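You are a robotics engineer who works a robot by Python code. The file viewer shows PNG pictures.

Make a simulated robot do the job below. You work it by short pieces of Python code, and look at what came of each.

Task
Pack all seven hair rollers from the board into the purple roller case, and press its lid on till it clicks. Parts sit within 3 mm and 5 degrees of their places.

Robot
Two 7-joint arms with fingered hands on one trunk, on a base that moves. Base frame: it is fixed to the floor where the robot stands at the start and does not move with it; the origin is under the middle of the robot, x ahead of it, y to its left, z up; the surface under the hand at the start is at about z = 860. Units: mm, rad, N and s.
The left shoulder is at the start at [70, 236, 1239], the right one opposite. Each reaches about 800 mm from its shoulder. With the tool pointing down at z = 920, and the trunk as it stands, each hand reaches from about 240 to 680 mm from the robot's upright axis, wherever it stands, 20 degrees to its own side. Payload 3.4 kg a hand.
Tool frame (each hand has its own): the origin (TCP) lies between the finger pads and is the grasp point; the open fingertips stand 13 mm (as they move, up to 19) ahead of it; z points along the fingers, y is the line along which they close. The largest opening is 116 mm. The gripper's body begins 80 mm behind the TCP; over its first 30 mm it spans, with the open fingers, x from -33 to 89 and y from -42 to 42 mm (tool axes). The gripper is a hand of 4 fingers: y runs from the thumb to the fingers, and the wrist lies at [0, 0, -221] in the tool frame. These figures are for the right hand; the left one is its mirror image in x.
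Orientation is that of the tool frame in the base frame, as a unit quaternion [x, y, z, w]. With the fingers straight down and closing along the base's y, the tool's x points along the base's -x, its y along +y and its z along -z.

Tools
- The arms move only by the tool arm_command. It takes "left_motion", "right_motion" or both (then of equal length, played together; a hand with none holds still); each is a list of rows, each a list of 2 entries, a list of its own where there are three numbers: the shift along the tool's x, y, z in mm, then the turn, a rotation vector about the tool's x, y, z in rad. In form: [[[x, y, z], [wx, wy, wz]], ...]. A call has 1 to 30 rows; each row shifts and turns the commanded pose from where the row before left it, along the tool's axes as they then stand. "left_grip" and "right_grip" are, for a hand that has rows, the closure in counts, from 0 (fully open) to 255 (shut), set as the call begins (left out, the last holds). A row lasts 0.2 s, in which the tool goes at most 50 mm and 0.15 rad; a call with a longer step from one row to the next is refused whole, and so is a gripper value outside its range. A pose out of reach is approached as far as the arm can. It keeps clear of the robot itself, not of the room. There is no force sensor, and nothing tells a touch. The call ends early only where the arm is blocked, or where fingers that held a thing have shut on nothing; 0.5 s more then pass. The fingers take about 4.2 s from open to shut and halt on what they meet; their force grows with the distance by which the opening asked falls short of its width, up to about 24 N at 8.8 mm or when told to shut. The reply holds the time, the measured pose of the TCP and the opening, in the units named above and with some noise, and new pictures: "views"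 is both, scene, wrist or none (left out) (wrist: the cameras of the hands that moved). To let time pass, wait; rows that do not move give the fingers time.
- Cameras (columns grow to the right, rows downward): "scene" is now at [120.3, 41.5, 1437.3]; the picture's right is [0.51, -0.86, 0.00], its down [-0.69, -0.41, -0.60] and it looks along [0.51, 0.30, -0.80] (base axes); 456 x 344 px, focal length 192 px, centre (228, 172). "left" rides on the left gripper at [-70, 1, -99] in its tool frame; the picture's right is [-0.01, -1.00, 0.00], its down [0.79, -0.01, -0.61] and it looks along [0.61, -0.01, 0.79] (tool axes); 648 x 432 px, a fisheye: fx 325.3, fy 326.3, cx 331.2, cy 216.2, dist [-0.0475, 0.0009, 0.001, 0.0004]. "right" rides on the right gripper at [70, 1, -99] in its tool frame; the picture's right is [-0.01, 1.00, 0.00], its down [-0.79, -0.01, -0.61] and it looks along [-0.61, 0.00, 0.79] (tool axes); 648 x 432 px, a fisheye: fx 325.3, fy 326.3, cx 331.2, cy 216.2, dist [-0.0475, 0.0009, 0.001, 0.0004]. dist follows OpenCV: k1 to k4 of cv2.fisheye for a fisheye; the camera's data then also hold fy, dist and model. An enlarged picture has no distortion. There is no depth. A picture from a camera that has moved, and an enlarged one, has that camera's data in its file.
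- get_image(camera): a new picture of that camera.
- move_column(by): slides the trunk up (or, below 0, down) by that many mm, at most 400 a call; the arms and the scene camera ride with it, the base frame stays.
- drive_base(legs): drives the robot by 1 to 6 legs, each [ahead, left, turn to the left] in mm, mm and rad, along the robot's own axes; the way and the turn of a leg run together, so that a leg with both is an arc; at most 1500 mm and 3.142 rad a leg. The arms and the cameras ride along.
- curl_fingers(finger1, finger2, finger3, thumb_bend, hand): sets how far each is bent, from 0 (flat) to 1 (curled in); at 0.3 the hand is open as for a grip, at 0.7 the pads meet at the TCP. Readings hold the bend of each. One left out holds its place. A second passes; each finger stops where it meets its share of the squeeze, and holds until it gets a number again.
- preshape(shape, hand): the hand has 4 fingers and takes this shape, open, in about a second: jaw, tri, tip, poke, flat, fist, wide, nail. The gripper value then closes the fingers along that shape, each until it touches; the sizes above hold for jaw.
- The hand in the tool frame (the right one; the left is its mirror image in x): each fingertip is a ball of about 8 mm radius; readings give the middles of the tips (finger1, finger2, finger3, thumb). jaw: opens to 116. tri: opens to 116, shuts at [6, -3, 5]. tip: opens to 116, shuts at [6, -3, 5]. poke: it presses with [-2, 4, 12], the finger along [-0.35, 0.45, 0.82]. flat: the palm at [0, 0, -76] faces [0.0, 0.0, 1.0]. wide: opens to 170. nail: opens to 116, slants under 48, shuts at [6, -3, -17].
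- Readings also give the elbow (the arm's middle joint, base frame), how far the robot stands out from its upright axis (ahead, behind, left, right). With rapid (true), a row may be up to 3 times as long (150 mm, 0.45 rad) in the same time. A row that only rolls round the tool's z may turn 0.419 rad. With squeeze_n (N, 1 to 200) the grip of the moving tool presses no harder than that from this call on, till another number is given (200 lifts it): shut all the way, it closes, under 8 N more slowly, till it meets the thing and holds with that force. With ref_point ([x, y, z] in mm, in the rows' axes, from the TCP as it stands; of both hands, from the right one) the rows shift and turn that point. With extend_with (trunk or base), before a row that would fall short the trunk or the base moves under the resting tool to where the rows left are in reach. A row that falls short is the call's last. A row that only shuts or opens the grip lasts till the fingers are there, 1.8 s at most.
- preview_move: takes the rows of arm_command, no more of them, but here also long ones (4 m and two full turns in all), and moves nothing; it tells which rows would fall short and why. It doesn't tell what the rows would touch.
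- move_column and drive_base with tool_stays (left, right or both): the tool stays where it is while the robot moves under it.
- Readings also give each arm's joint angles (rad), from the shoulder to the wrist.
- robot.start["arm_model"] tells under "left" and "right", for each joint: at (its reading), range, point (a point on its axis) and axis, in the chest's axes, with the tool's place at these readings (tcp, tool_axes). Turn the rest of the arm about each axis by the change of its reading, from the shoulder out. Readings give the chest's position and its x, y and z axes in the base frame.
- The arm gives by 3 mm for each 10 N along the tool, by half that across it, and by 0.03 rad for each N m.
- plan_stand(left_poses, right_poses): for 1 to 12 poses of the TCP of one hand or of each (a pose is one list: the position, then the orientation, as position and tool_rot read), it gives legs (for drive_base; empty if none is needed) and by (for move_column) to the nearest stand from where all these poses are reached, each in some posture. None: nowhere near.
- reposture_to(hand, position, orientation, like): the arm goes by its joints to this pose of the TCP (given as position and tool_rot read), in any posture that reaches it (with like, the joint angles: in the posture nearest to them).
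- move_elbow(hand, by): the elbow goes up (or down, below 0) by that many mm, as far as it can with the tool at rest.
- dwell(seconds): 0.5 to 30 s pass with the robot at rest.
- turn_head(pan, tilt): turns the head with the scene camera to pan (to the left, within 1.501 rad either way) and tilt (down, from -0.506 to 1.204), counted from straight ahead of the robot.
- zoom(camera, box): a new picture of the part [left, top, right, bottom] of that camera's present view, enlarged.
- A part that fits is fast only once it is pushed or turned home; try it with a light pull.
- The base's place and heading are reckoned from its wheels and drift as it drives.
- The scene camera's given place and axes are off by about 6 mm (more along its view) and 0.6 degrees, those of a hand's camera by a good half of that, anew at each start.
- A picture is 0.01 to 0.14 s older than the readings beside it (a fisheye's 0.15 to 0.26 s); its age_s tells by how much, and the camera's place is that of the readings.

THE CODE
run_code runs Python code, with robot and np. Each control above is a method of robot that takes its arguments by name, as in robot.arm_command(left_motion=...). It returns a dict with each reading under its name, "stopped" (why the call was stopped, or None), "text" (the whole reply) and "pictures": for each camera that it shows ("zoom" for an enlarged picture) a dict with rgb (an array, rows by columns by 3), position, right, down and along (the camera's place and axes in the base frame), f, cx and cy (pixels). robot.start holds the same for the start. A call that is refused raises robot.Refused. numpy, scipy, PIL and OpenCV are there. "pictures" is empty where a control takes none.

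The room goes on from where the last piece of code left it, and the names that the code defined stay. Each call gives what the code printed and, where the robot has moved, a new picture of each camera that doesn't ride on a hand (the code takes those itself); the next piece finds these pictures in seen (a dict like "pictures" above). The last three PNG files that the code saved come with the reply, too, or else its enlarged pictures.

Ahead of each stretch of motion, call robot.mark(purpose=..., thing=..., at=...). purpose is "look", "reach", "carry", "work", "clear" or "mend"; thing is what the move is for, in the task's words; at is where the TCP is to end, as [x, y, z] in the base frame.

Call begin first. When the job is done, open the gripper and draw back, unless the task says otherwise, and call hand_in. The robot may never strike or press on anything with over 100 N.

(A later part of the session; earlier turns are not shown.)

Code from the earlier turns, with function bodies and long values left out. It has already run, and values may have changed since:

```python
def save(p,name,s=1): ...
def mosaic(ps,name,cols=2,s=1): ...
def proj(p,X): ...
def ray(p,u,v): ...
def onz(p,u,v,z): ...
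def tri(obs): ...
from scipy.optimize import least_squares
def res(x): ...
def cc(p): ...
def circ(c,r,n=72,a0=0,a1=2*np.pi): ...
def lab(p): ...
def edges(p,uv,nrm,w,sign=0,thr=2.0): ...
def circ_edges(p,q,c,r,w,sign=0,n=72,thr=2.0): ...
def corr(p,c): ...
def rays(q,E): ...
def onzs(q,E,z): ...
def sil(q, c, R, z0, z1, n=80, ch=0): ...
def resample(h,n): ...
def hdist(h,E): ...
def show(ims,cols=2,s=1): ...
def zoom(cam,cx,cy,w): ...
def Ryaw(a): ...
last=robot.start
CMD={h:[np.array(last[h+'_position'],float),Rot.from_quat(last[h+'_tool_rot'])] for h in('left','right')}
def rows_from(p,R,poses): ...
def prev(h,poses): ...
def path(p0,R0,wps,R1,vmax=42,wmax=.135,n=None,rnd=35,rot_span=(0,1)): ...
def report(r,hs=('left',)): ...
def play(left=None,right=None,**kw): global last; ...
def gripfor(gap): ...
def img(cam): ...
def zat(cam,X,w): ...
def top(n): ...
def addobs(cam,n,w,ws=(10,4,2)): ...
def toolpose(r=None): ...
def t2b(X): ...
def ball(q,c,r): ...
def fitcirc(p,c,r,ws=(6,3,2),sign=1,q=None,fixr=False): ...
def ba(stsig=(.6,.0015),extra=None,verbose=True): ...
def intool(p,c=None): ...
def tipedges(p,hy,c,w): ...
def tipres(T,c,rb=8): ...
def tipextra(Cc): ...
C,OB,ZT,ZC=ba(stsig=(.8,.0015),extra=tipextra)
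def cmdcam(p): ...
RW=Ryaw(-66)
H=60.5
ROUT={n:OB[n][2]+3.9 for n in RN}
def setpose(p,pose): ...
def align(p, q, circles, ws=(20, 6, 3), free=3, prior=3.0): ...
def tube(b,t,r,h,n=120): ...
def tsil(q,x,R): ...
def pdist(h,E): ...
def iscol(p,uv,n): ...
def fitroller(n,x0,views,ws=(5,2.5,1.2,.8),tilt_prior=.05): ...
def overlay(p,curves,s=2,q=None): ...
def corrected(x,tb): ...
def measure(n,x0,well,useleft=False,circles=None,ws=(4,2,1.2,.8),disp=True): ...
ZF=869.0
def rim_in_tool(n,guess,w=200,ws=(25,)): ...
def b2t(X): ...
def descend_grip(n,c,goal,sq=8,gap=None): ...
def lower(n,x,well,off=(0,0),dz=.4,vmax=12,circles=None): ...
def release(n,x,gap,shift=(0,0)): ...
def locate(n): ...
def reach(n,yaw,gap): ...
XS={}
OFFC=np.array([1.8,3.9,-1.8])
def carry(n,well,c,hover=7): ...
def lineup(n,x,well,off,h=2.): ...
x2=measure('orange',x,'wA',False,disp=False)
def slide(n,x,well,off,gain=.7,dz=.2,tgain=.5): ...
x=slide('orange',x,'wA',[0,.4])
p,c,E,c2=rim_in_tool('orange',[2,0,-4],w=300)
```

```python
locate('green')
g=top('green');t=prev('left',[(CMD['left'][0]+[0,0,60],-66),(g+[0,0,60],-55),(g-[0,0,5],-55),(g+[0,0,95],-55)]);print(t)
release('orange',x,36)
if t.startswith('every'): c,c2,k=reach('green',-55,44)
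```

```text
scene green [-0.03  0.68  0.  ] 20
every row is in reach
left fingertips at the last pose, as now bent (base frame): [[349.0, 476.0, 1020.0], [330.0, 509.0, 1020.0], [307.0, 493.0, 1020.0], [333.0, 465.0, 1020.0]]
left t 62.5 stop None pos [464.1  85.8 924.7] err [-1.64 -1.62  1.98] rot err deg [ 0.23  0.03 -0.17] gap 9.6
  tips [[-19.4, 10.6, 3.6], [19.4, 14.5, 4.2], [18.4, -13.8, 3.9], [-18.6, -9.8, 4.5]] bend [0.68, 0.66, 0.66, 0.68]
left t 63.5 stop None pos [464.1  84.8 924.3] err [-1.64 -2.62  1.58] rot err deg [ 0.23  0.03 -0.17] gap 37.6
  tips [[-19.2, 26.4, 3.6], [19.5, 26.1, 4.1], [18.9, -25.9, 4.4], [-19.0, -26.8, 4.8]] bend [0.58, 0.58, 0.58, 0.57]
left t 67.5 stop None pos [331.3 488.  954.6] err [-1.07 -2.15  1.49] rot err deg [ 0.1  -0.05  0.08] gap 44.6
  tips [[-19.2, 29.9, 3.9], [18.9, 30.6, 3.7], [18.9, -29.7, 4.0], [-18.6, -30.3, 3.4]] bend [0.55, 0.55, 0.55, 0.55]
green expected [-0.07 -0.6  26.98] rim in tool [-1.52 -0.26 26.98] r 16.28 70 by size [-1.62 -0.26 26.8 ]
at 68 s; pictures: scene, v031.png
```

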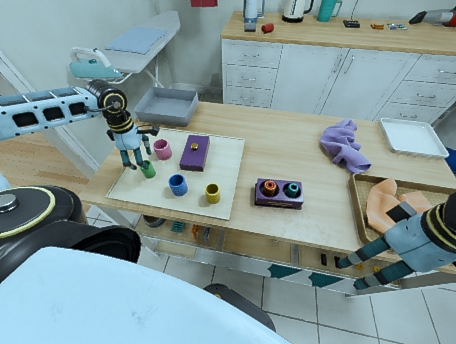

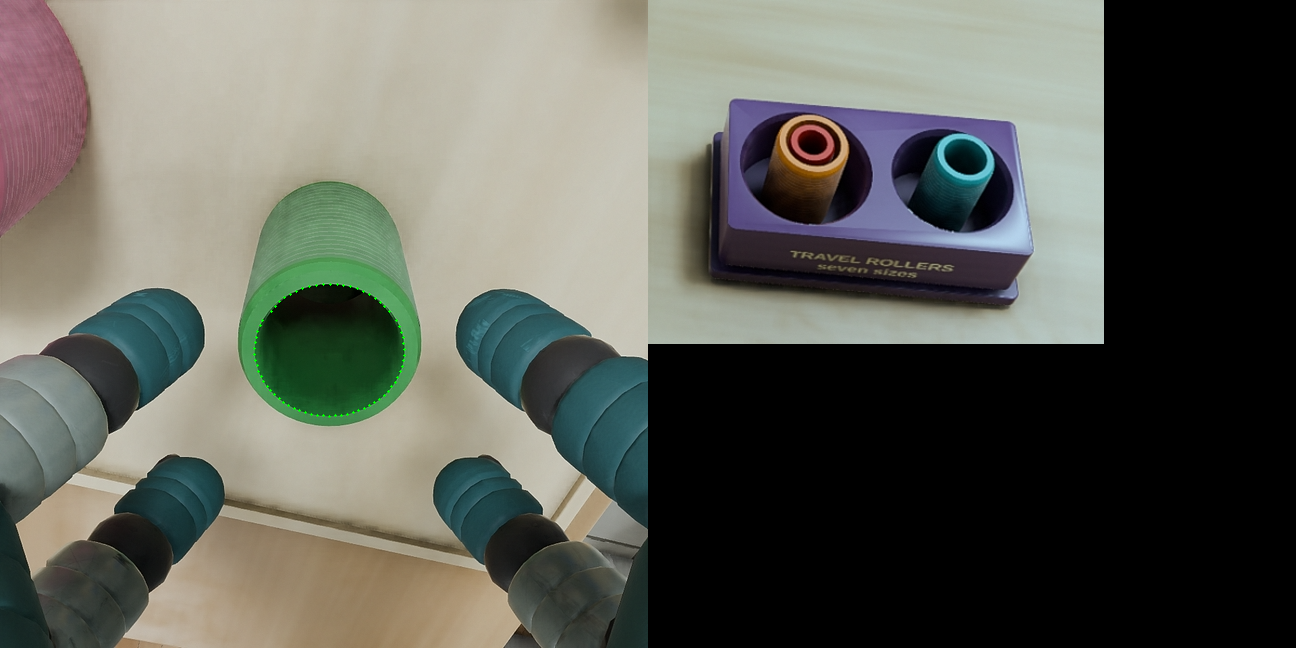

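```python
def held(n):
    t=np.array(last['left_fingertips'])[:,:2];s=least_squares(lambda x:np.linalg.norm(t-x[:2],axis=1)-x[2],[0,0,25]).x
    print('tips circle',s,'pad give %.1f'%(ROUT[n]+7.5-s[2]));return .6<ROUT[n]+7.5-s[2]<4
XS['orange']=measure('orange',np.r_[OB['wA'][:2],ZF,0,0],'wA',disp=False)
XS['teal']=measure('teal',np.r_[OB['wB'][:2],ZF,0,0],'wB',disp=False)
p,c,E,c2=descend_grip('green',(c+c2)/2,np.array([.5,-.2,-4]))
OFFC=np.array([1.2,4.0,-1.5])
if held('green'): x=carry('green','wB',c2,hover=5)
```

```text
align right [ 0.1   1.3  -0.17] inliers 176 of 181
 align scene [-1.61  1.01  0.65] inliers 208 of 235
 orange bottom [463.84  85.18 869.01] tilt deg [-0.55 -0.13] inl 217 of 269 med 0.10
 offset from wA [0.62 0.33] top [0.04 0.18] above floor 0.01
 align right [ 0.28  1.5  -0.35] inliers 174 of 182
 align scene [-1.59  1.09  0.59] inliers 209 of 233
 teal bottom [492.38  18.75 869.2 ] tilt deg [-0.54  0.27] inl 214 of 273 med 0.11
 offset from wB [ 0.16 -0.88] top [-0.41 -0.59] above floor 0.20
left t 68.9 stop None pos [332.2 485.2 922.7] err [-1.31 -3.22  0.48] rot err deg [0.   0.   0.08] gap 44.6
  tips [[-19.2, 29.9, 3.9], [18.9, 30.6, 3.7], [18.9, -29.7, 4.0], [-18.6, -30.3, 3.4]] bend [0.55, 0.55, 0.55, 0.55]
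green expected [ 0.5 -0.2 -4. ] rim in tool [ 2.03  0.58 -4.  ] r 16.28 72 by size [ 1.93  0.58 -4.12]
left t 70.7 stop None pos [332.9 486.1 923.6] err [-0.53 -3.53  1.38] rot err deg [-0.05 -0.1   0.08] gap 21.3
  tips [[-19.5, 17.5, 3.8], [19.2, 17.6, 4.1], [18.8, -16.8, 3.7], [-18.6, -14.6, 2.8]] bend [0.64, 0.63, 0.64, 0.64]
green expected [ 0.5 -0.2 -4. ] rim in tool [ 2.07  0.92 -4.  ] r 16.41 72 by size [ 1.36  0.91 -4.91]
tips circle [ 0.48  1.26 25.28] pad give 2.2
left t 76.0 stop None pos [491.7  19.8 990. ] err [-1.44 -2.21  1.41] rot err deg [-0.19  0.12 -0.01] gap 19.1
  tips [[-19.5, 17.5, 3.8], [19.2, 17.6, 4.1], [18.8, -16.8, 3.7], [-18.9, -14.8, 4.3]] bend [0.64, 0.63, 0.64, 0.64]
 align right [-0.18 -0.35  0.32] inliers 173 of 179
 align scene [-0.65 -0.12 -0.21] inliers 157 of 195
 align left [ 1.6  -1.61  8.9 ] inliers 166 of 215
 green bottom [491.03  18.73 934.47] tilt deg [ 0.29 -0.16] inl 242 of 293 med 0.15
 offset from wB [-1.19 -0.9 ] top [-0.89 -1.07] above floor 65.47
at 76 s; pictures: scene, v032.png, v033.png
```

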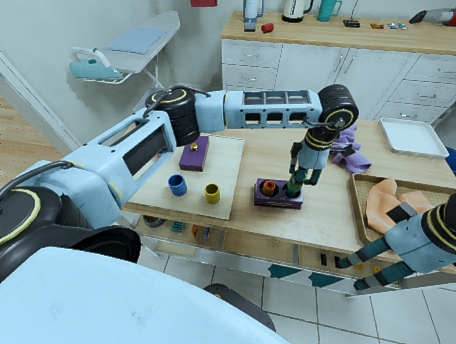

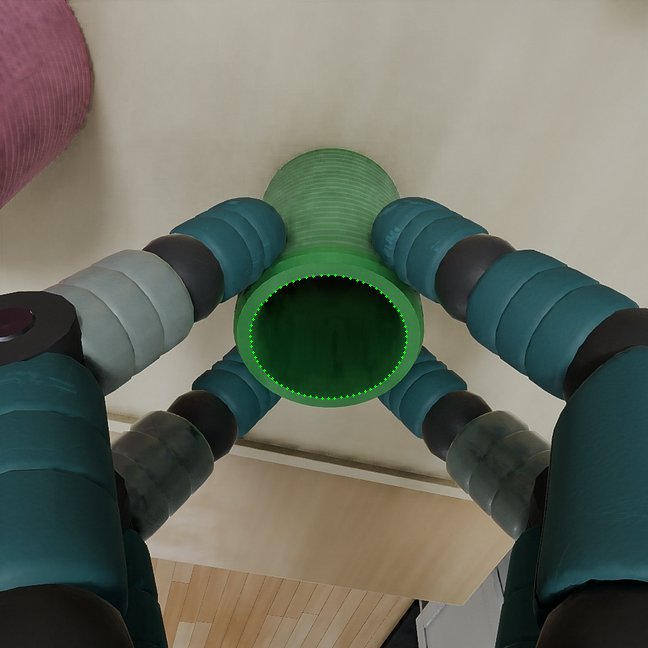

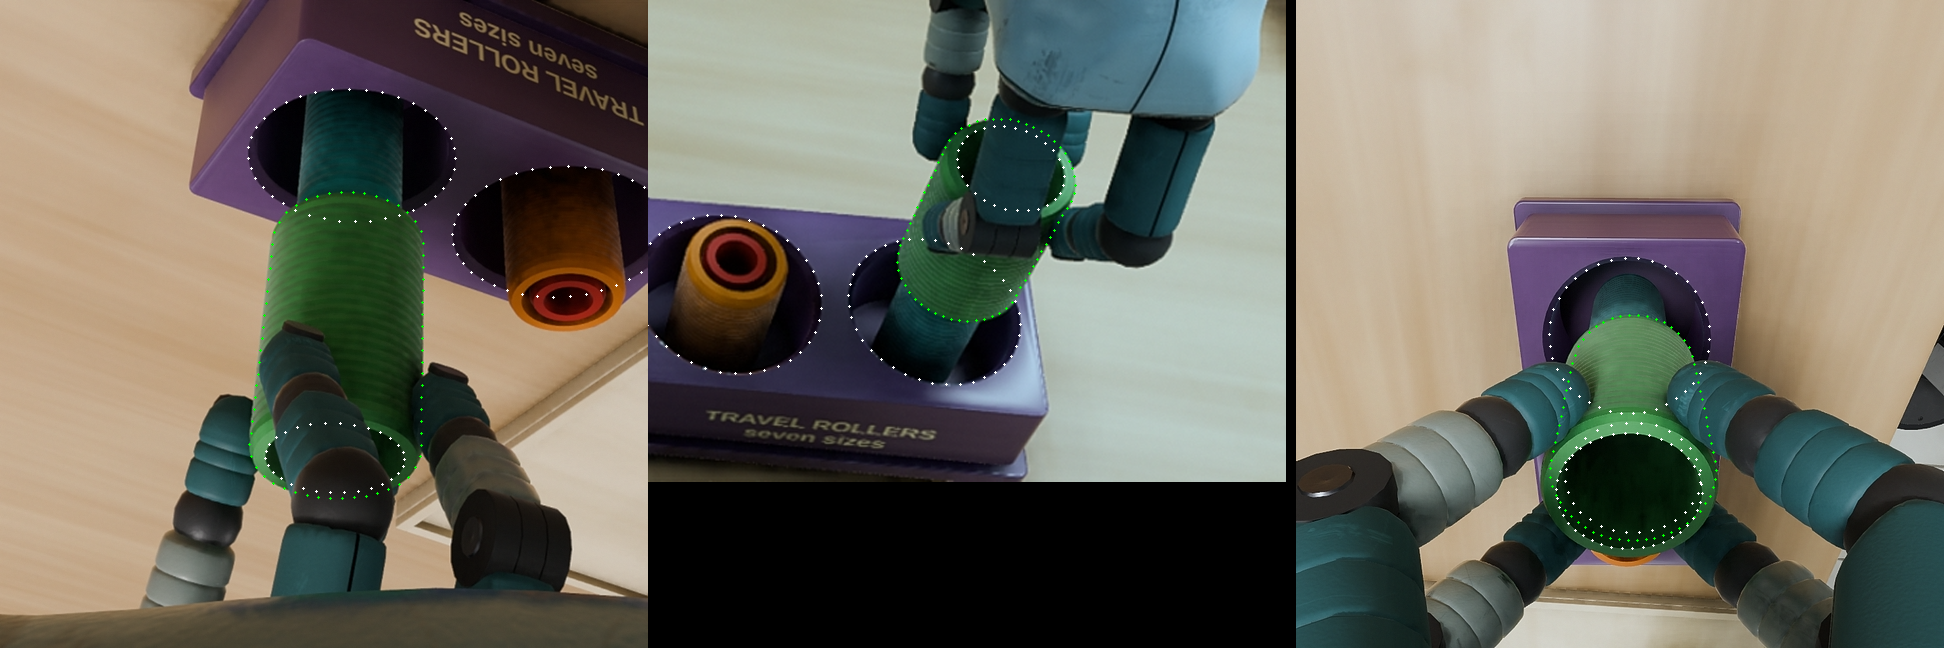

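```python
x=measure('green',x,'wB',False,disp=False)
assert np.hypot(*(x[:2]-OB['wB'][:2]-[-.4,-.6]))<1.6
def slide(n,x,well,off,gain=.8,dz=-.3,tgain=.6):
    xx=x.copy();tb=OB[well][:2]+off;xx[:2]=tb+(x[:2]-tb)*gain;xx[3:]*=tgain
    P,R=corrected(xx,np.r_[tb,ZF+dz]);P0_=CMD['left'][0];D=P0_[2]-P[2]
    st=np.array([1,2.5,3.5,5,8,10,10,10,8,5,2.5,1]);st=np.cumsum(st)/st.sum()*D
    ps=[(np.r_[P[:2],P0_[2]-s],R) for s in st];play(ps+ps[-1:])
    x=measure(n,np.r_[tb,ZF+.5,0,0],well,False)
    p,c,E,c2=rim_in_tool(n,[2,0,-4],w=330);show([p])
    return x
x=slide('green',x,'wB',[-.2,-.3])
```

```text
align right [-0.19 -0.37  0.33] inliers 174 of 181
 align scene [-0.62 -0.12 -0.24] inliers 159 of 198
 green bottom [490.8   18.35 934.52] tilt deg [0.5  0.21] inl 213 of 238 med 0.13
 offset from wB [-1.42 -1.28] top [-0.89 -1.06] above floor 65.52
left t 79.3 stop None pos [492.8  19.7 925.5] err [-1.03 -2.97  2.72] rot err deg [ 0.07  0.18 -0.01] gap 19.6
  tips [[-19.5, 17.5, 3.8], [19.2, 17.6, 4.1], [18.8, -16.8, 3.7], [-18.9, -14.8, 4.3]] bend [0.64, 0.63, 0.64, 0.64]
 align right [-0.17 -0.42  0.27] inliers 101 of 113
 align scene [-0.81 -0.34  0.04] inliers 136 of 188
 green bottom [494.07  20.62 869.17] tilt deg [-1.37 -0.46] inl 127 of 137 med 0.13
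 offset from wB [1.85 0.99] top [0.4  0.51] above floor 0.17
green expected [ 2.  0. -4.] rim in tool [ 2.12  0.72 -4.  ] r 16.43 72 by size [ 1.33  0.72 -5.01]
at 79 s; pictures: scene, v034.png, v035.png
```

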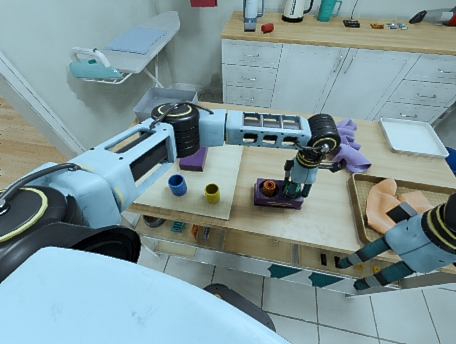

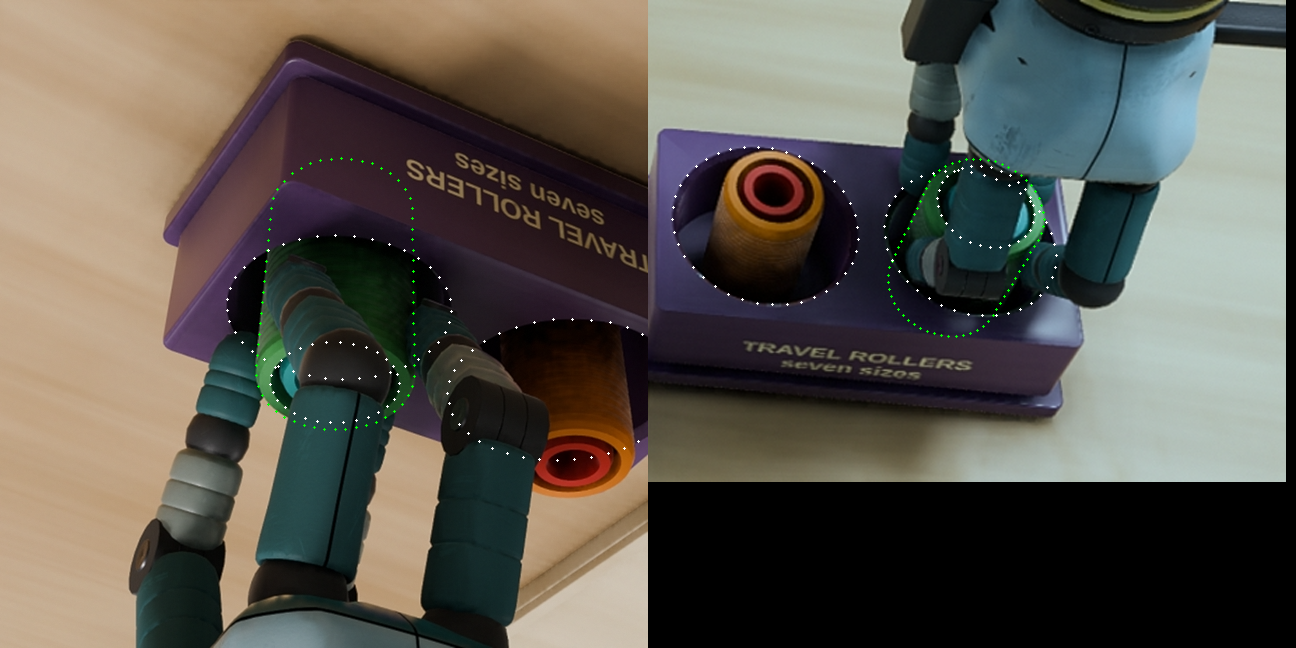

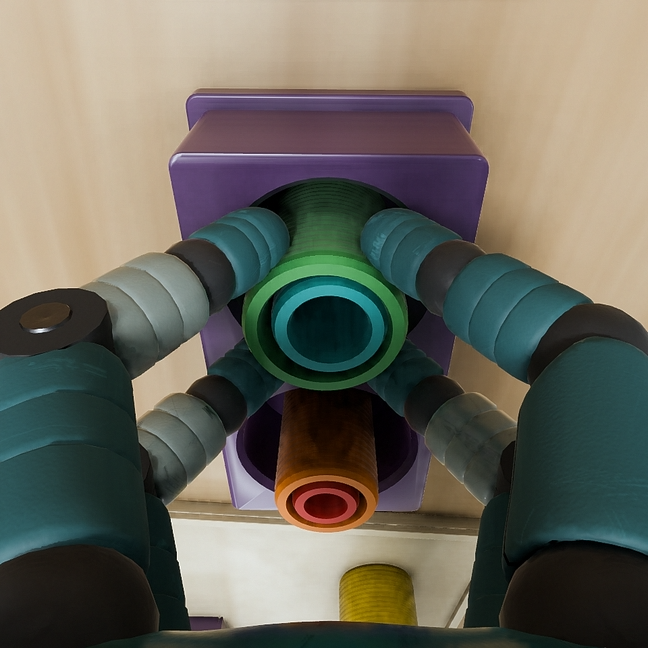

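```python
locate('yellow')
release('green',x,42)
c,c2,k=reach('yellow',-66,50)
XS['green']=measure('green',np.r_[OB['wB'][:2],ZF,0,0],'wB',disp=False)
```

```text
scene yellow [-0.06  0.02  0.  ] 72
left t 80.4 stop None pos [492.7  19.7 925.1] err [-1.13 -2.97  2.32] rot err deg [ 0.07  0.18 -0.01] gap 43.9
  tips [[-19.3, 29.4, 3.9], [18.7, 29.6, 4.0], [19.5, -28.3, 4.0], [-18.7, -28.7, 3.8]] bend [0.55, 0.55, 0.55, 0.55]
left t 83.9 stop None pos [362.3 235.8 952.9] err [-1.39 -1.96 -0.21] rot err deg [-0.03 -0.25 -0.08] gap 50.7
  tips [[-18.6, 33.3, 4.0], [19.5, 33.7, 4.0], [19.1, -32.5, 3.7], [-18.8, -32.8, 3.8]] bend [0.53, 0.53, 0.53, 0.52]
yellow expected [-0.39 -0.42 25.28] rim in tool [ 0.01  1.24 25.28] r 19.30 71 by size [-0.18  1.23 24.96]
 align right [-0.05  0.78  0.  ] inliers 159 of 163
 align scene [-1.05  0.54 -0.07] inliers 193 of 218
 green bottom [492.3   20.62 869.1 ] tilt deg [ 0.22 -0.53] inl 184 of 208 med 0.10
 offset from wB [0.08 0.99] top [0.31 0.43] above floor 0.10
at 84 s; pictures: scene, v036.png
```

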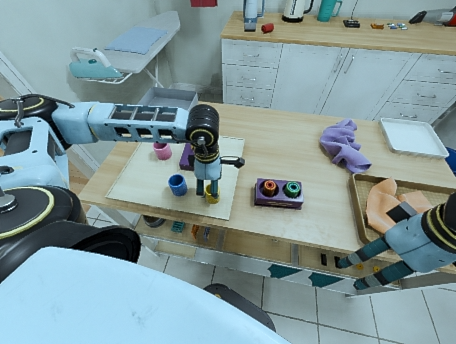

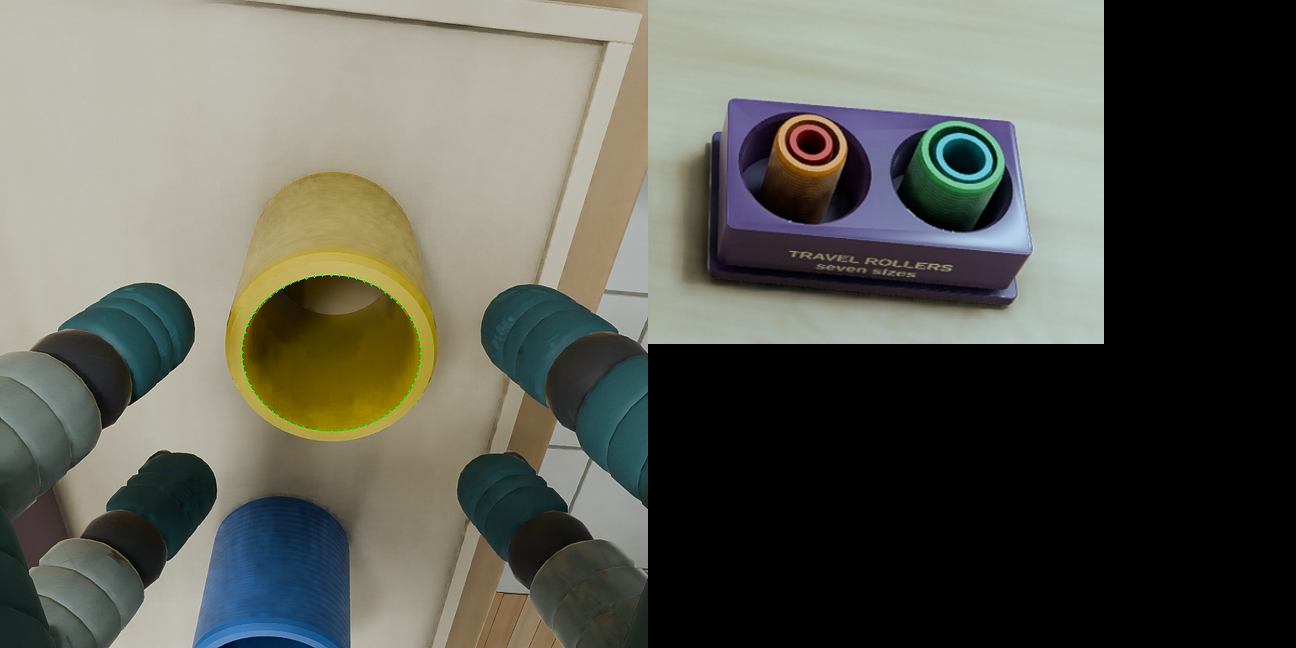

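```python
def carry(n,well,c,hover=5,off=(0,0)):
    P,R=CMD['left'];tgt=np.r_[OB[well][:2]+off,ZF+2*H+hover]+OFFC-RW.apply(c)
    robot.mark(purpose='carry',thing=n+' hair roller',at=(tgt-[0,0,H+hover]).tolist())
    ps=path(P,R,[np.r_[P[:2],1015],np.r_[tgt[:2],1015],tgt],RW,rnd=28,rot_span=(.2,.85))
    play(ps+ps[-1:]*2)
    return measure(n,np.r_[OB[well][:2],ZF+H+hover,0,0],well,False,ws=(5,3,1.5,.8))
p,c,E,c2=descend_grip('yellow',(c+c2)/2,np.array([.8,0,-4]))
OFFC=np.array([1.0,4.8,-1.5])
if held('yellow'): x=carry('yellow','wA',c2)
```

```text
left t 85.2 stop None pos [365.1 234.  925.4] err [-0.08 -3.46  1.41] rot err deg [ 0.03 -0.16 -0.08] gap 50.7
  tips [[-18.6, 33.3, 4.0], [19.5, 33.7, 4.0], [19.1, -32.5, 3.7], [-18.8, -32.8, 3.8]] bend [0.53, 0.53, 0.53, 0.52]
yellow expected [ 0.8  0.  -4. ] rim in tool [ 1.05 -0.62 -4.  ] r 19.03 72 by size [ 1.91 -0.63 -2.88]
left t 87.1 stop None pos [365.1 234.  925.5] err [-0.08 -3.46  1.51] rot err deg [-0.03 -0.25 -0.08] gap 29.5
  tips [[-18.7, 19.8, 3.7], [18.9, 21.4, 4.2], [18.6, -22.9, 4.5], [-18.3, -21.0, 3.6]] bend [0.62, 0.61, 0.6, 0.6]
yellow expected [ 0.8  0.  -4. ] rim in tool [ 1.66 -0.85 -4.  ] r 19.18 72 by size [ 1.96 -0.85 -3.62]
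tips circle [ 1.12 -0.53 28.31] pad give 2.2
left t 89.5 stop None pos [466.2  85.1 991.2] err [ 0.4  -3.11  1.32] rot err deg [ 0.03 -0.16 -0.08] gap 29.4
  tips [[-18.7, 19.8, 3.7], [18.9, 21.4, 4.2], [18.6, -22.9, 4.5], [-18.3, -21.0, 3.6]] bend [0.62, 0.61, 0.6, 0.6]
 align right [ 0.02 -0.24  0.06] inliers 184 of 197
 align scene [-0.64  0.18  0.91] inliers 173 of 194
 yellow bottom [464.29  84.57 936.05] tilt deg [-0.47 -0.43] inl 203 of 247 med 0.18
 offset from wA [ 1.07 -0.29] top [ 0.57 -0.75] above floor 67.05
at 89 s; pictures: scene, v037.png, v038.png
```

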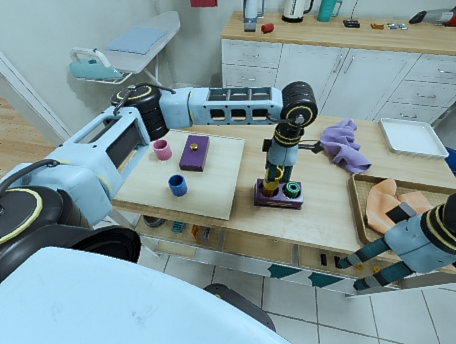

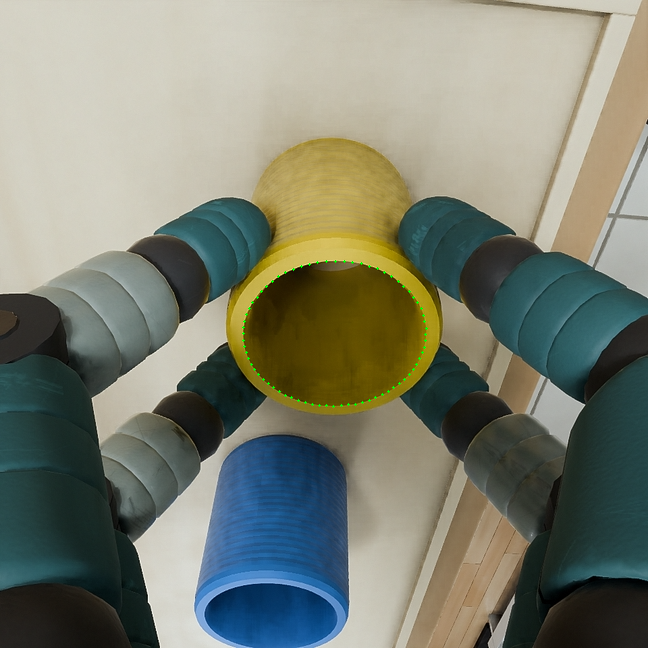

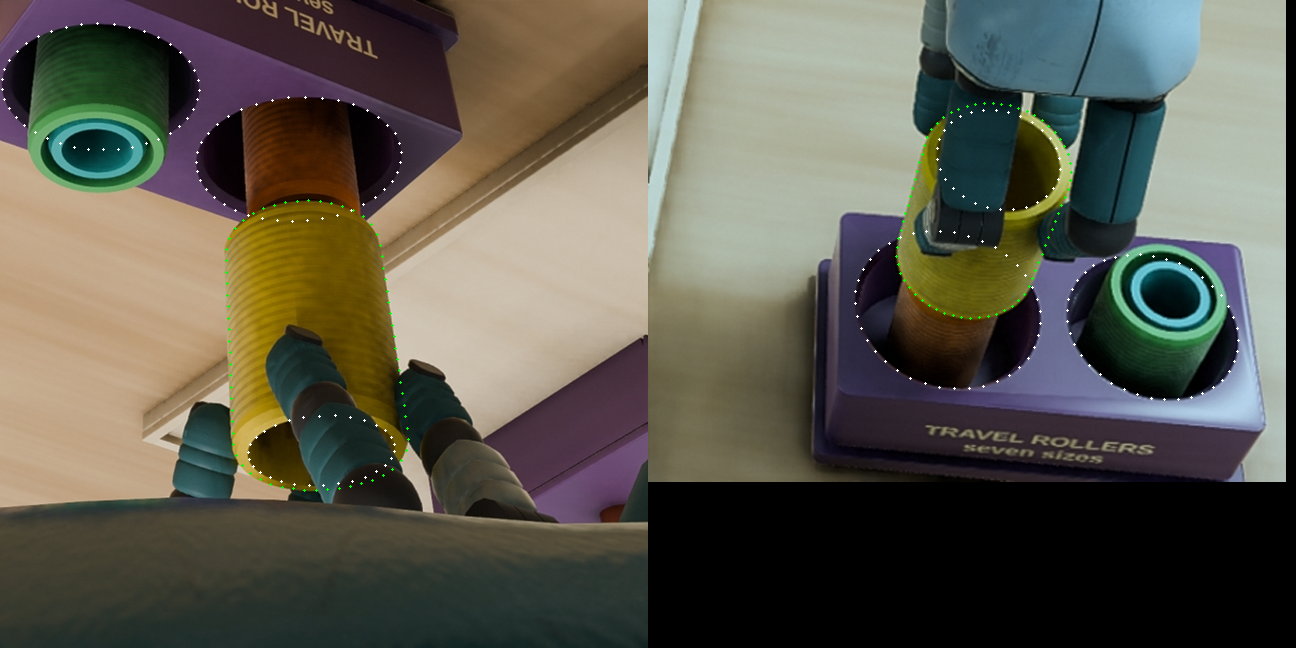

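```python
x=slide('yellow',x,'wA',[0,.1],gain=.7,tgain=.4,dz=0)
```

```text
left t 92.1 stop None pos [464.4  86.2 926. ] err [-0.83 -2.45  3.17] rot err deg [ 0.14 -0.44 -0.08] gap 29.4
  tips [[-18.7, 19.8, 3.7], [18.9, 21.4, 4.2], [18.4, -22.0, 4.4], [-18.1, -20.7, 3.7]] bend [0.62, 0.6, 0.6, 0.6]
 align right [-0.05 -0.02  0.09] inliers 127 of 142
 align scene [-0.49 -0.16  0.58] inliers 105 of 147
 yellow bottom [465.07  86.49 868.41] tilt deg [-1.6  -0.28] inl 132 of 152 med 0.15
 offset from wA [1.86 1.64] top [0.16 1.34] above floor -0.59
yellow expected [ 2.  0. -4.] rim in tool [ 1.87 -0.53 -4.  ] r 19.19 72 by size [ 2.11 -0.53 -3.68]
at 92 s; pictures: scene, v039.png, v040.png
```

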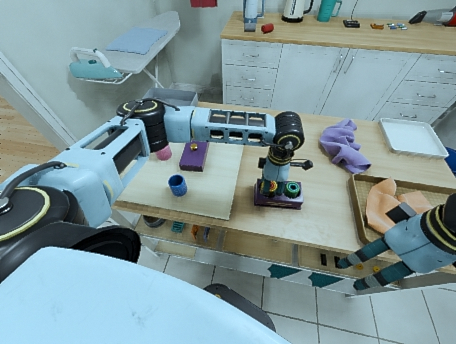

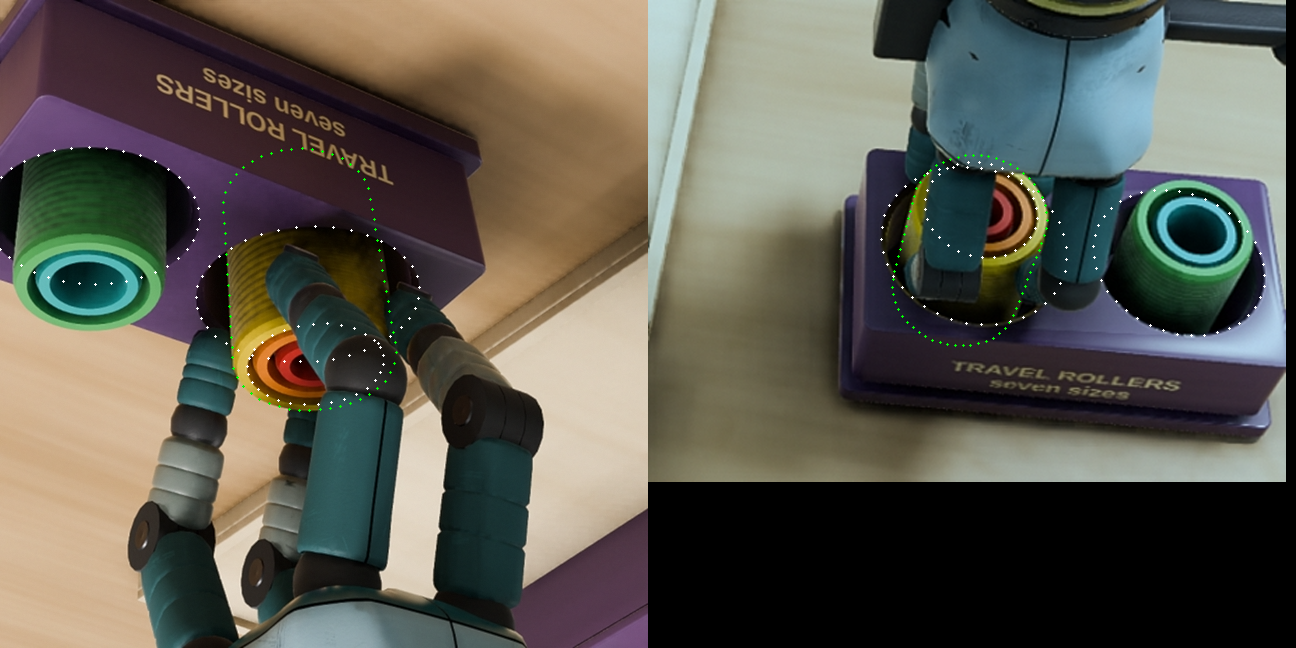

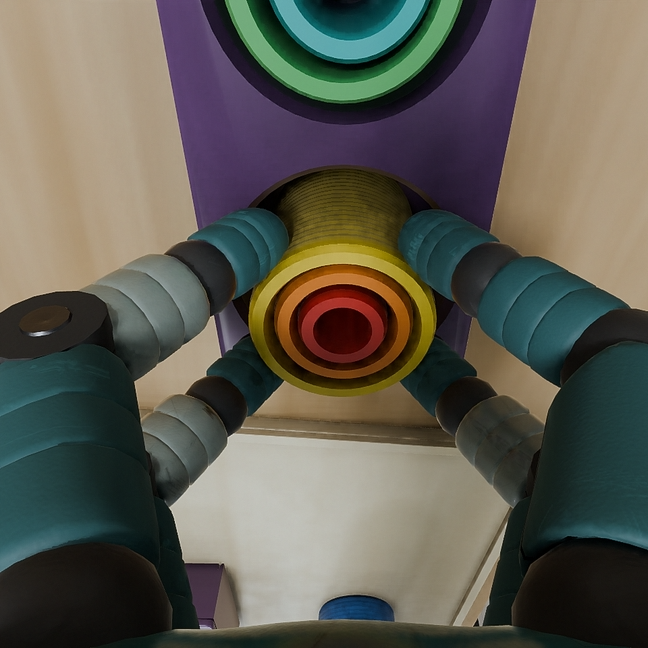

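```python
P,R=CMD['left'];play([(P+[0,-1.,.6],R)]*2)
x=measure('yellow',np.r_[OB['wA'][:2],ZF,0,0],'wA',disp=False)
locate('blue')
release('yellow',x,48)
c,c2,k=reach('blue',-62,56)
XS['yellow']=measure('yellow',np.r_[OB['wA'][:2],ZF,0,0],'wA',disp=False)
```

```text
left t 92.6 stop None pos [465.3  85.1 925.4] err [ 0.07 -2.55  1.97] rot err deg [ 0.14 -0.44 -0.08] gap 29.4
  tips [[-18.7, 19.8, 3.7], [18.9, 21.4, 4.2], [18.4, -22.0, 4.4], [-18.1, -20.7, 3.7]] bend [0.62, 0.6, 0.6, 0.6]
 align right [-0.42 -0.37  0.36] inliers 130 of 140
 align scene [-0.79  0.1   0.84] inliers 98 of 144
 yellow bottom [463.59  85.54 869.11] tilt deg [-0.74  0.07] inl 138 of 152 med 0.12
 offset from wA [0.37 0.68] top [-0.41  0.75] above floor 0.11
scene blue [0.01 0.03 0.  ] 72
left t 94.6 stop None pos [464.7  86.7 923. ] err [-0.53 -0.95 -0.43] rot err deg [ 0.04  0.03 -0.08] gap 49.3
  tips [[-18.9, 31.9, 4.9], [18.9, 31.3, 4.3], [18.5, -33.3, 4.4], [-19.2, -32.2, 4.1]] bend [0.53, 0.54, 0.53, 0.52]
left t 98.1 stop None pos [334.1 352.7 955. ] err [ 0.14 -1.74  1.89] rot err deg [ 0.04 -0.16 -0.1 ] gap 55.8
  tips [[-19.0, 36.7, 5.1], [19.2, 35.5, 3.7], [19.1, -36.5, 3.1], [-19.3, -36.2, 3.9]] bend [0.51, 0.51, 0.51, 0.5]
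blue expected [ 0.12 -1.88 27.38] rim in tool [-0.18  0.46 27.38] r 22.40 71 by size [-0.48  0.46 26.85]
 align right [ 0.01  1.02 -0.1 ] inliers 151 of 168
 align scene [-1.37  0.8   1.23] inliers 170 of 192
 yellow bottom [463.14  84.96 869.19] tilt deg [-0.21  0.16] inl 225 of 272 med 0.11
 offset from wA [-0.08  0.1 ] top [-0.3   0.27] above floor 0.19
at 98 s; pictures: scene, v041.png
```

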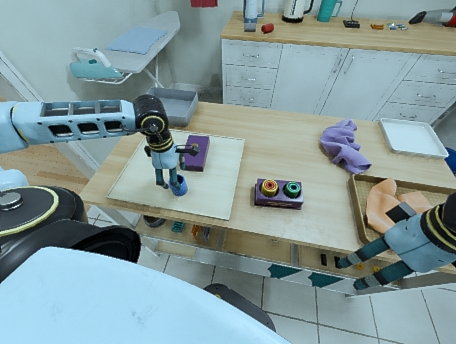

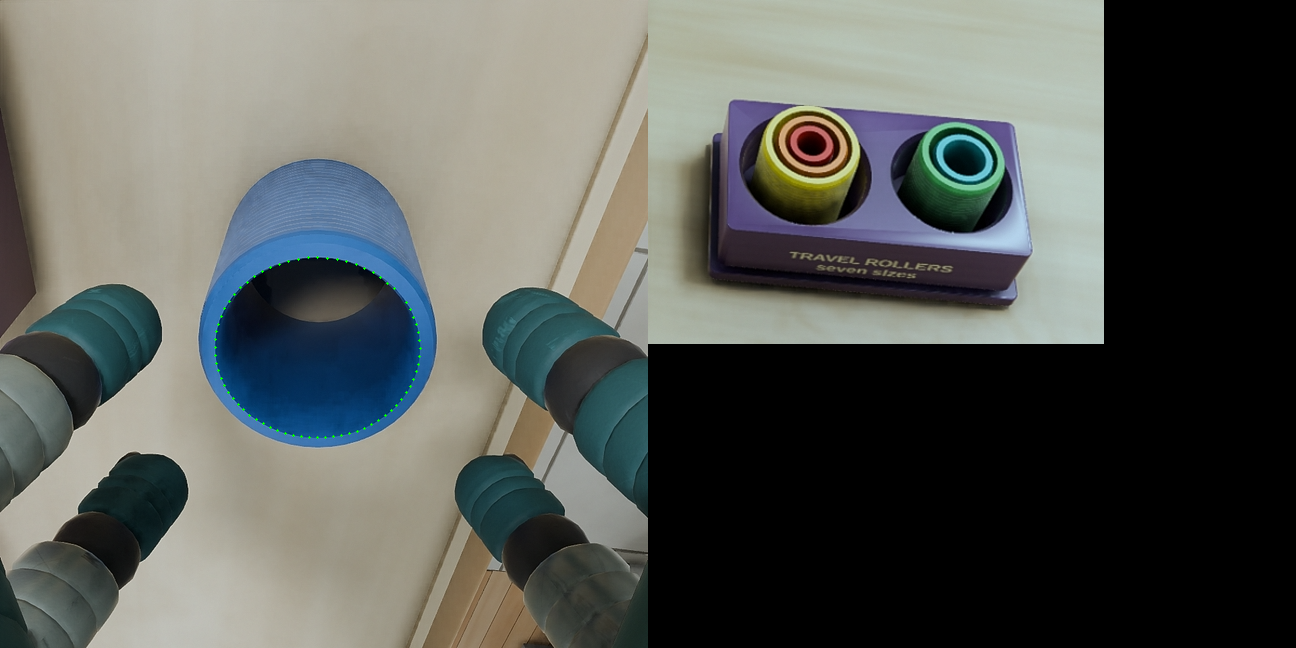

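```python
p,c,E,c2=descend_grip('blue',(c+c2)/2,np.array([.8,0,-4]))
OFFC=np.array([1.0,4.8,-2])
if held('blue'): x=carry('blue','wB',c2,off=[.2,.3])
```

```text
left t 99.3 stop None pos [334.1 351.1 924.1] err [-0.8  -2.56  2.1 ] rot err deg [ 0.04 -0.16 -0.1 ] gap 55.8
  tips [[-19.0, 36.7, 5.1], [19.2, 35.5, 3.7], [19.1, -36.5, 3.1], [-19.3, -36.2, 3.9]] bend [0.51, 0.51, 0.51, 0.5]
blue expected [ 0.8  0.  -4. ] rim in tool [-0.2  -0.09 -4.  ] r 22.02 72 by size [ 0.73 -0.09 -2.78]
left t 101.1 stop None pos [334.1 351.1 924.1] err [-0.8  -2.56  2.1 ] rot err deg [ 0.04 -0.16 -0.1 ] gap 36.6
  tips [[-18.7, 24.2, 4.5], [18.8, 25.7, 4.3], [19.3, -24.5, 3.6], [-18.9, -26.3, 3.5]] bend [0.59, 0.59, 0.58, 0.57]
blue expected [ 0.8  0.  -4. ] rim in tool [ 0.91 -0.98 -4.  ] r 22.41 72 by size [ 0.55 -0.98 -4.47]
tips circle [ 0.02 -0.36 31.5 ] pad give 2.1
left t 105.2 stop None pos [494.2  20.2 989.7] err [-0.34 -4.43  1.17] rot err deg [-0.12 -0.19 -0.08] gap 36.6
  tips [[-18.7, 24.2, 4.5], [18.8, 25.7, 4.3], [19.3, -24.5, 3.6], [-18.9, -26.3, 3.5]] bend [0.59, 0.59, 0.58, 0.57]
 align right [-0.21 -0.48  0.37] inliers 158 of 175
 align scene [-0.53 -0.24 -0.65] inliers 138 of 169
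 blue bottom [494.34  18.98 931.85] tilt deg [ 0.14 -0.04] inl 207 of 262 med 0.14
 offset from wB [ 2.12 -0.65] top [ 2.27 -0.69] above floor 62.85
at 105 s; pictures: scene, v042.png, v043.png
```

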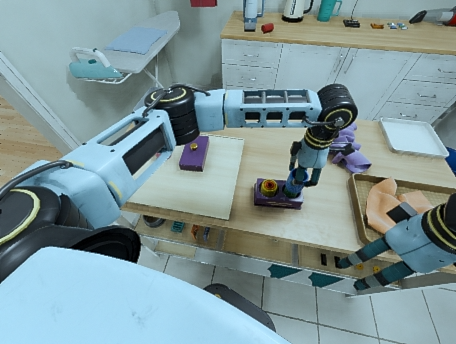

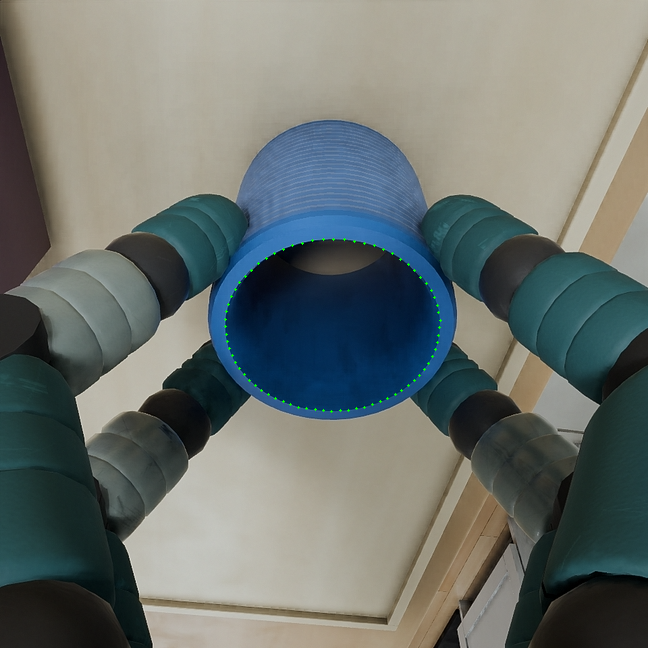

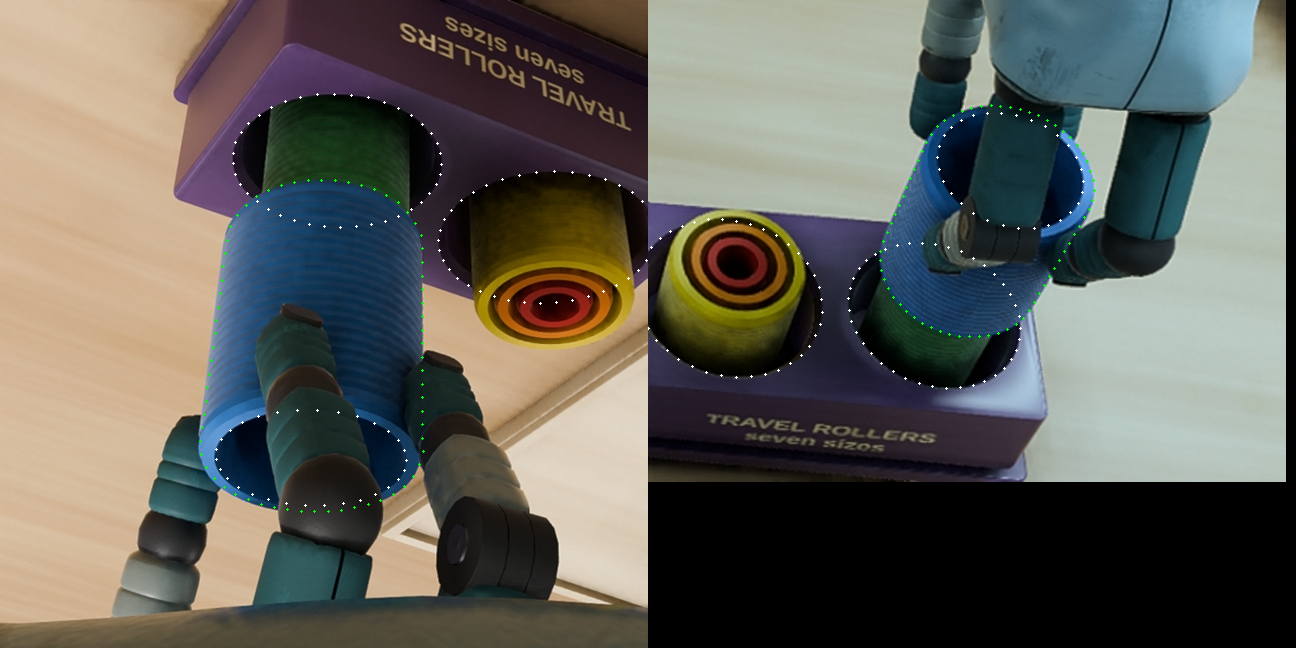

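```python
def part(n,x,well,off,zb,st,gain=.85,tgain=.4):
    xx=x.copy();tb=OB[well][:2]+off;xx[:2]=tb+(x[:2]-tb)*gain;xx[3:]*=tgain
    P,R=corrected(xx,np.r_[tb,zb]);P0_=CMD['left'][0];D=P0_[2]-P[2]
    st=np.cumsum(st)/np.sum(st)*D
    ps=[(np.r_[P[:2],P0_[2]-s],R) for s in st];play(ps+ps[-1:])
    return measure(n,np.r_[tb,zb,0,0],well,False)
x=part('blue',x,'wB',[.15,.25],ZC+2,[0,1,3,5,6,4,2])
```

```text
left t 107.0 stop None pos [490.8  21.6 968.2] err [-2.01 -3.81  2.04] rot err deg [-0.11 -0.14 -0.08] gap 36.6
  tips [[-18.7, 24.2, 4.5], [18.8, 25.7, 4.3], [19.3, -24.5, 3.6], [-18.9, -26.3, 3.5]] bend [0.59, 0.59, 0.58, 0.57]
 align right [-0.27 -0.5   0.47] inliers 136 of 148
 align scene [-0.34 -0.32 -0.89] inliers 132 of 165
 blue bottom [490.76  20.73 912.23] tilt deg [-0.35  0.06] inl 170 of 199 med 0.11
 offset from wB [-1.46  1.11] top [-1.83  1.17] above floor 43.23
at 107 s; pictures: scene, v044.png
```

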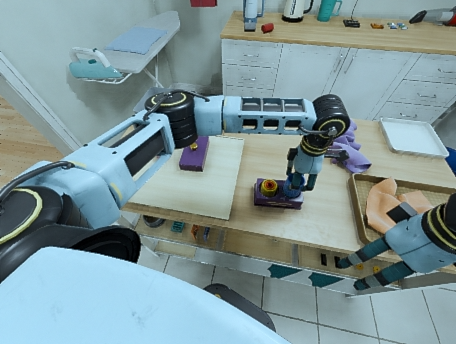

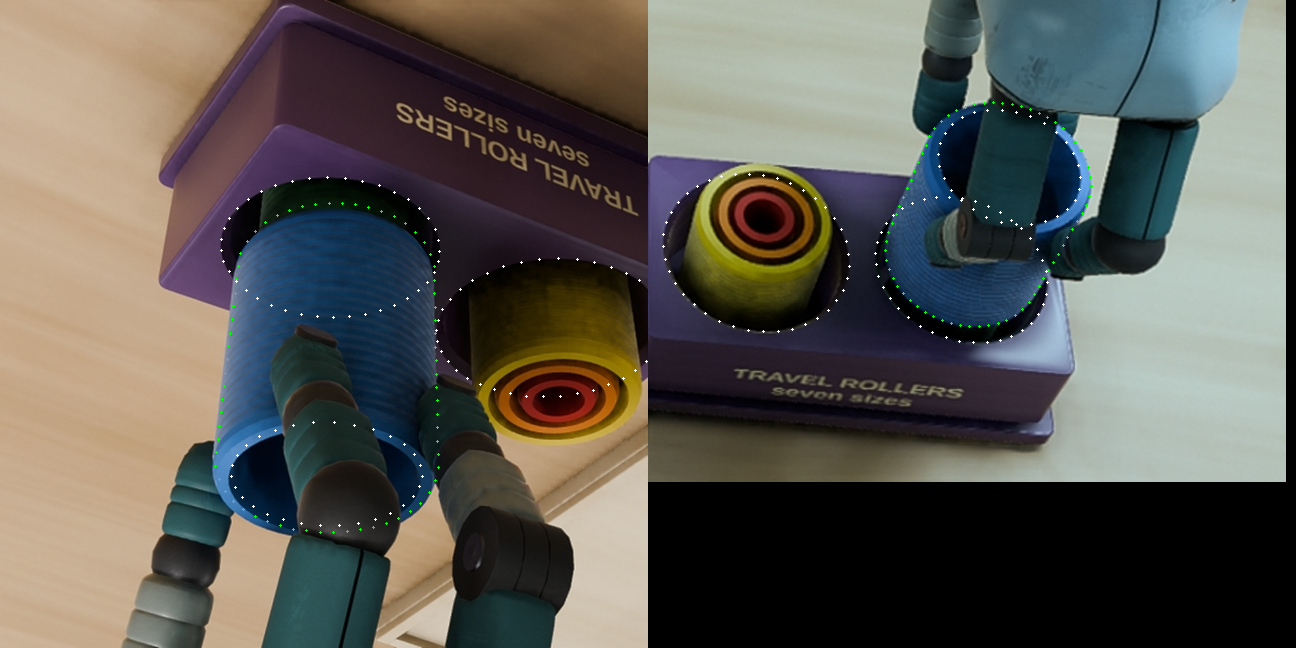

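```python
x[2]=911.2
x=part('blue',x,'wB',[0,0],ZF,[1,3,5,8,9,8,5,2,1],gain=.6,tgain=.3)
p,c,E,c2=rim_in_tool('blue',[1,0,-4],w=330);show([p])
```

```text
left t 109.1 stop None pos [492.   22.7 926.3] err [-1.79 -2.02  2.34] rot err deg [ 0.09 -0.11 -0.08] gap 36.6
  tips [[-18.7, 24.2, 4.5], [18.8, 25.7, 4.3], [19.3, -24.5, 3.6], [-18.9, -26.3, 3.5]] bend [0.59, 0.59, 0.58, 0.57]
 align right [-0.28 -0.4   0.39] inliers 95 of 120
 align scene [-0.91 -0.36 -0.18] inliers 96 of 132
 blue bottom [493.31  21.38 871.16] tilt deg [-3.03 -0.69] inl 95 of 133 med 0.21
 offset from wB [1.09 1.76] top [-2.12  1.03] above floor 2.16
blue expected [ 1.  0. -4.] rim in tool [ 0.91 -0.87 -4.  ] r 22.40 72 by size [ 0.59 -0.87 -4.42]
at 109 s; pictures: scene, v045.png, v046.png
```

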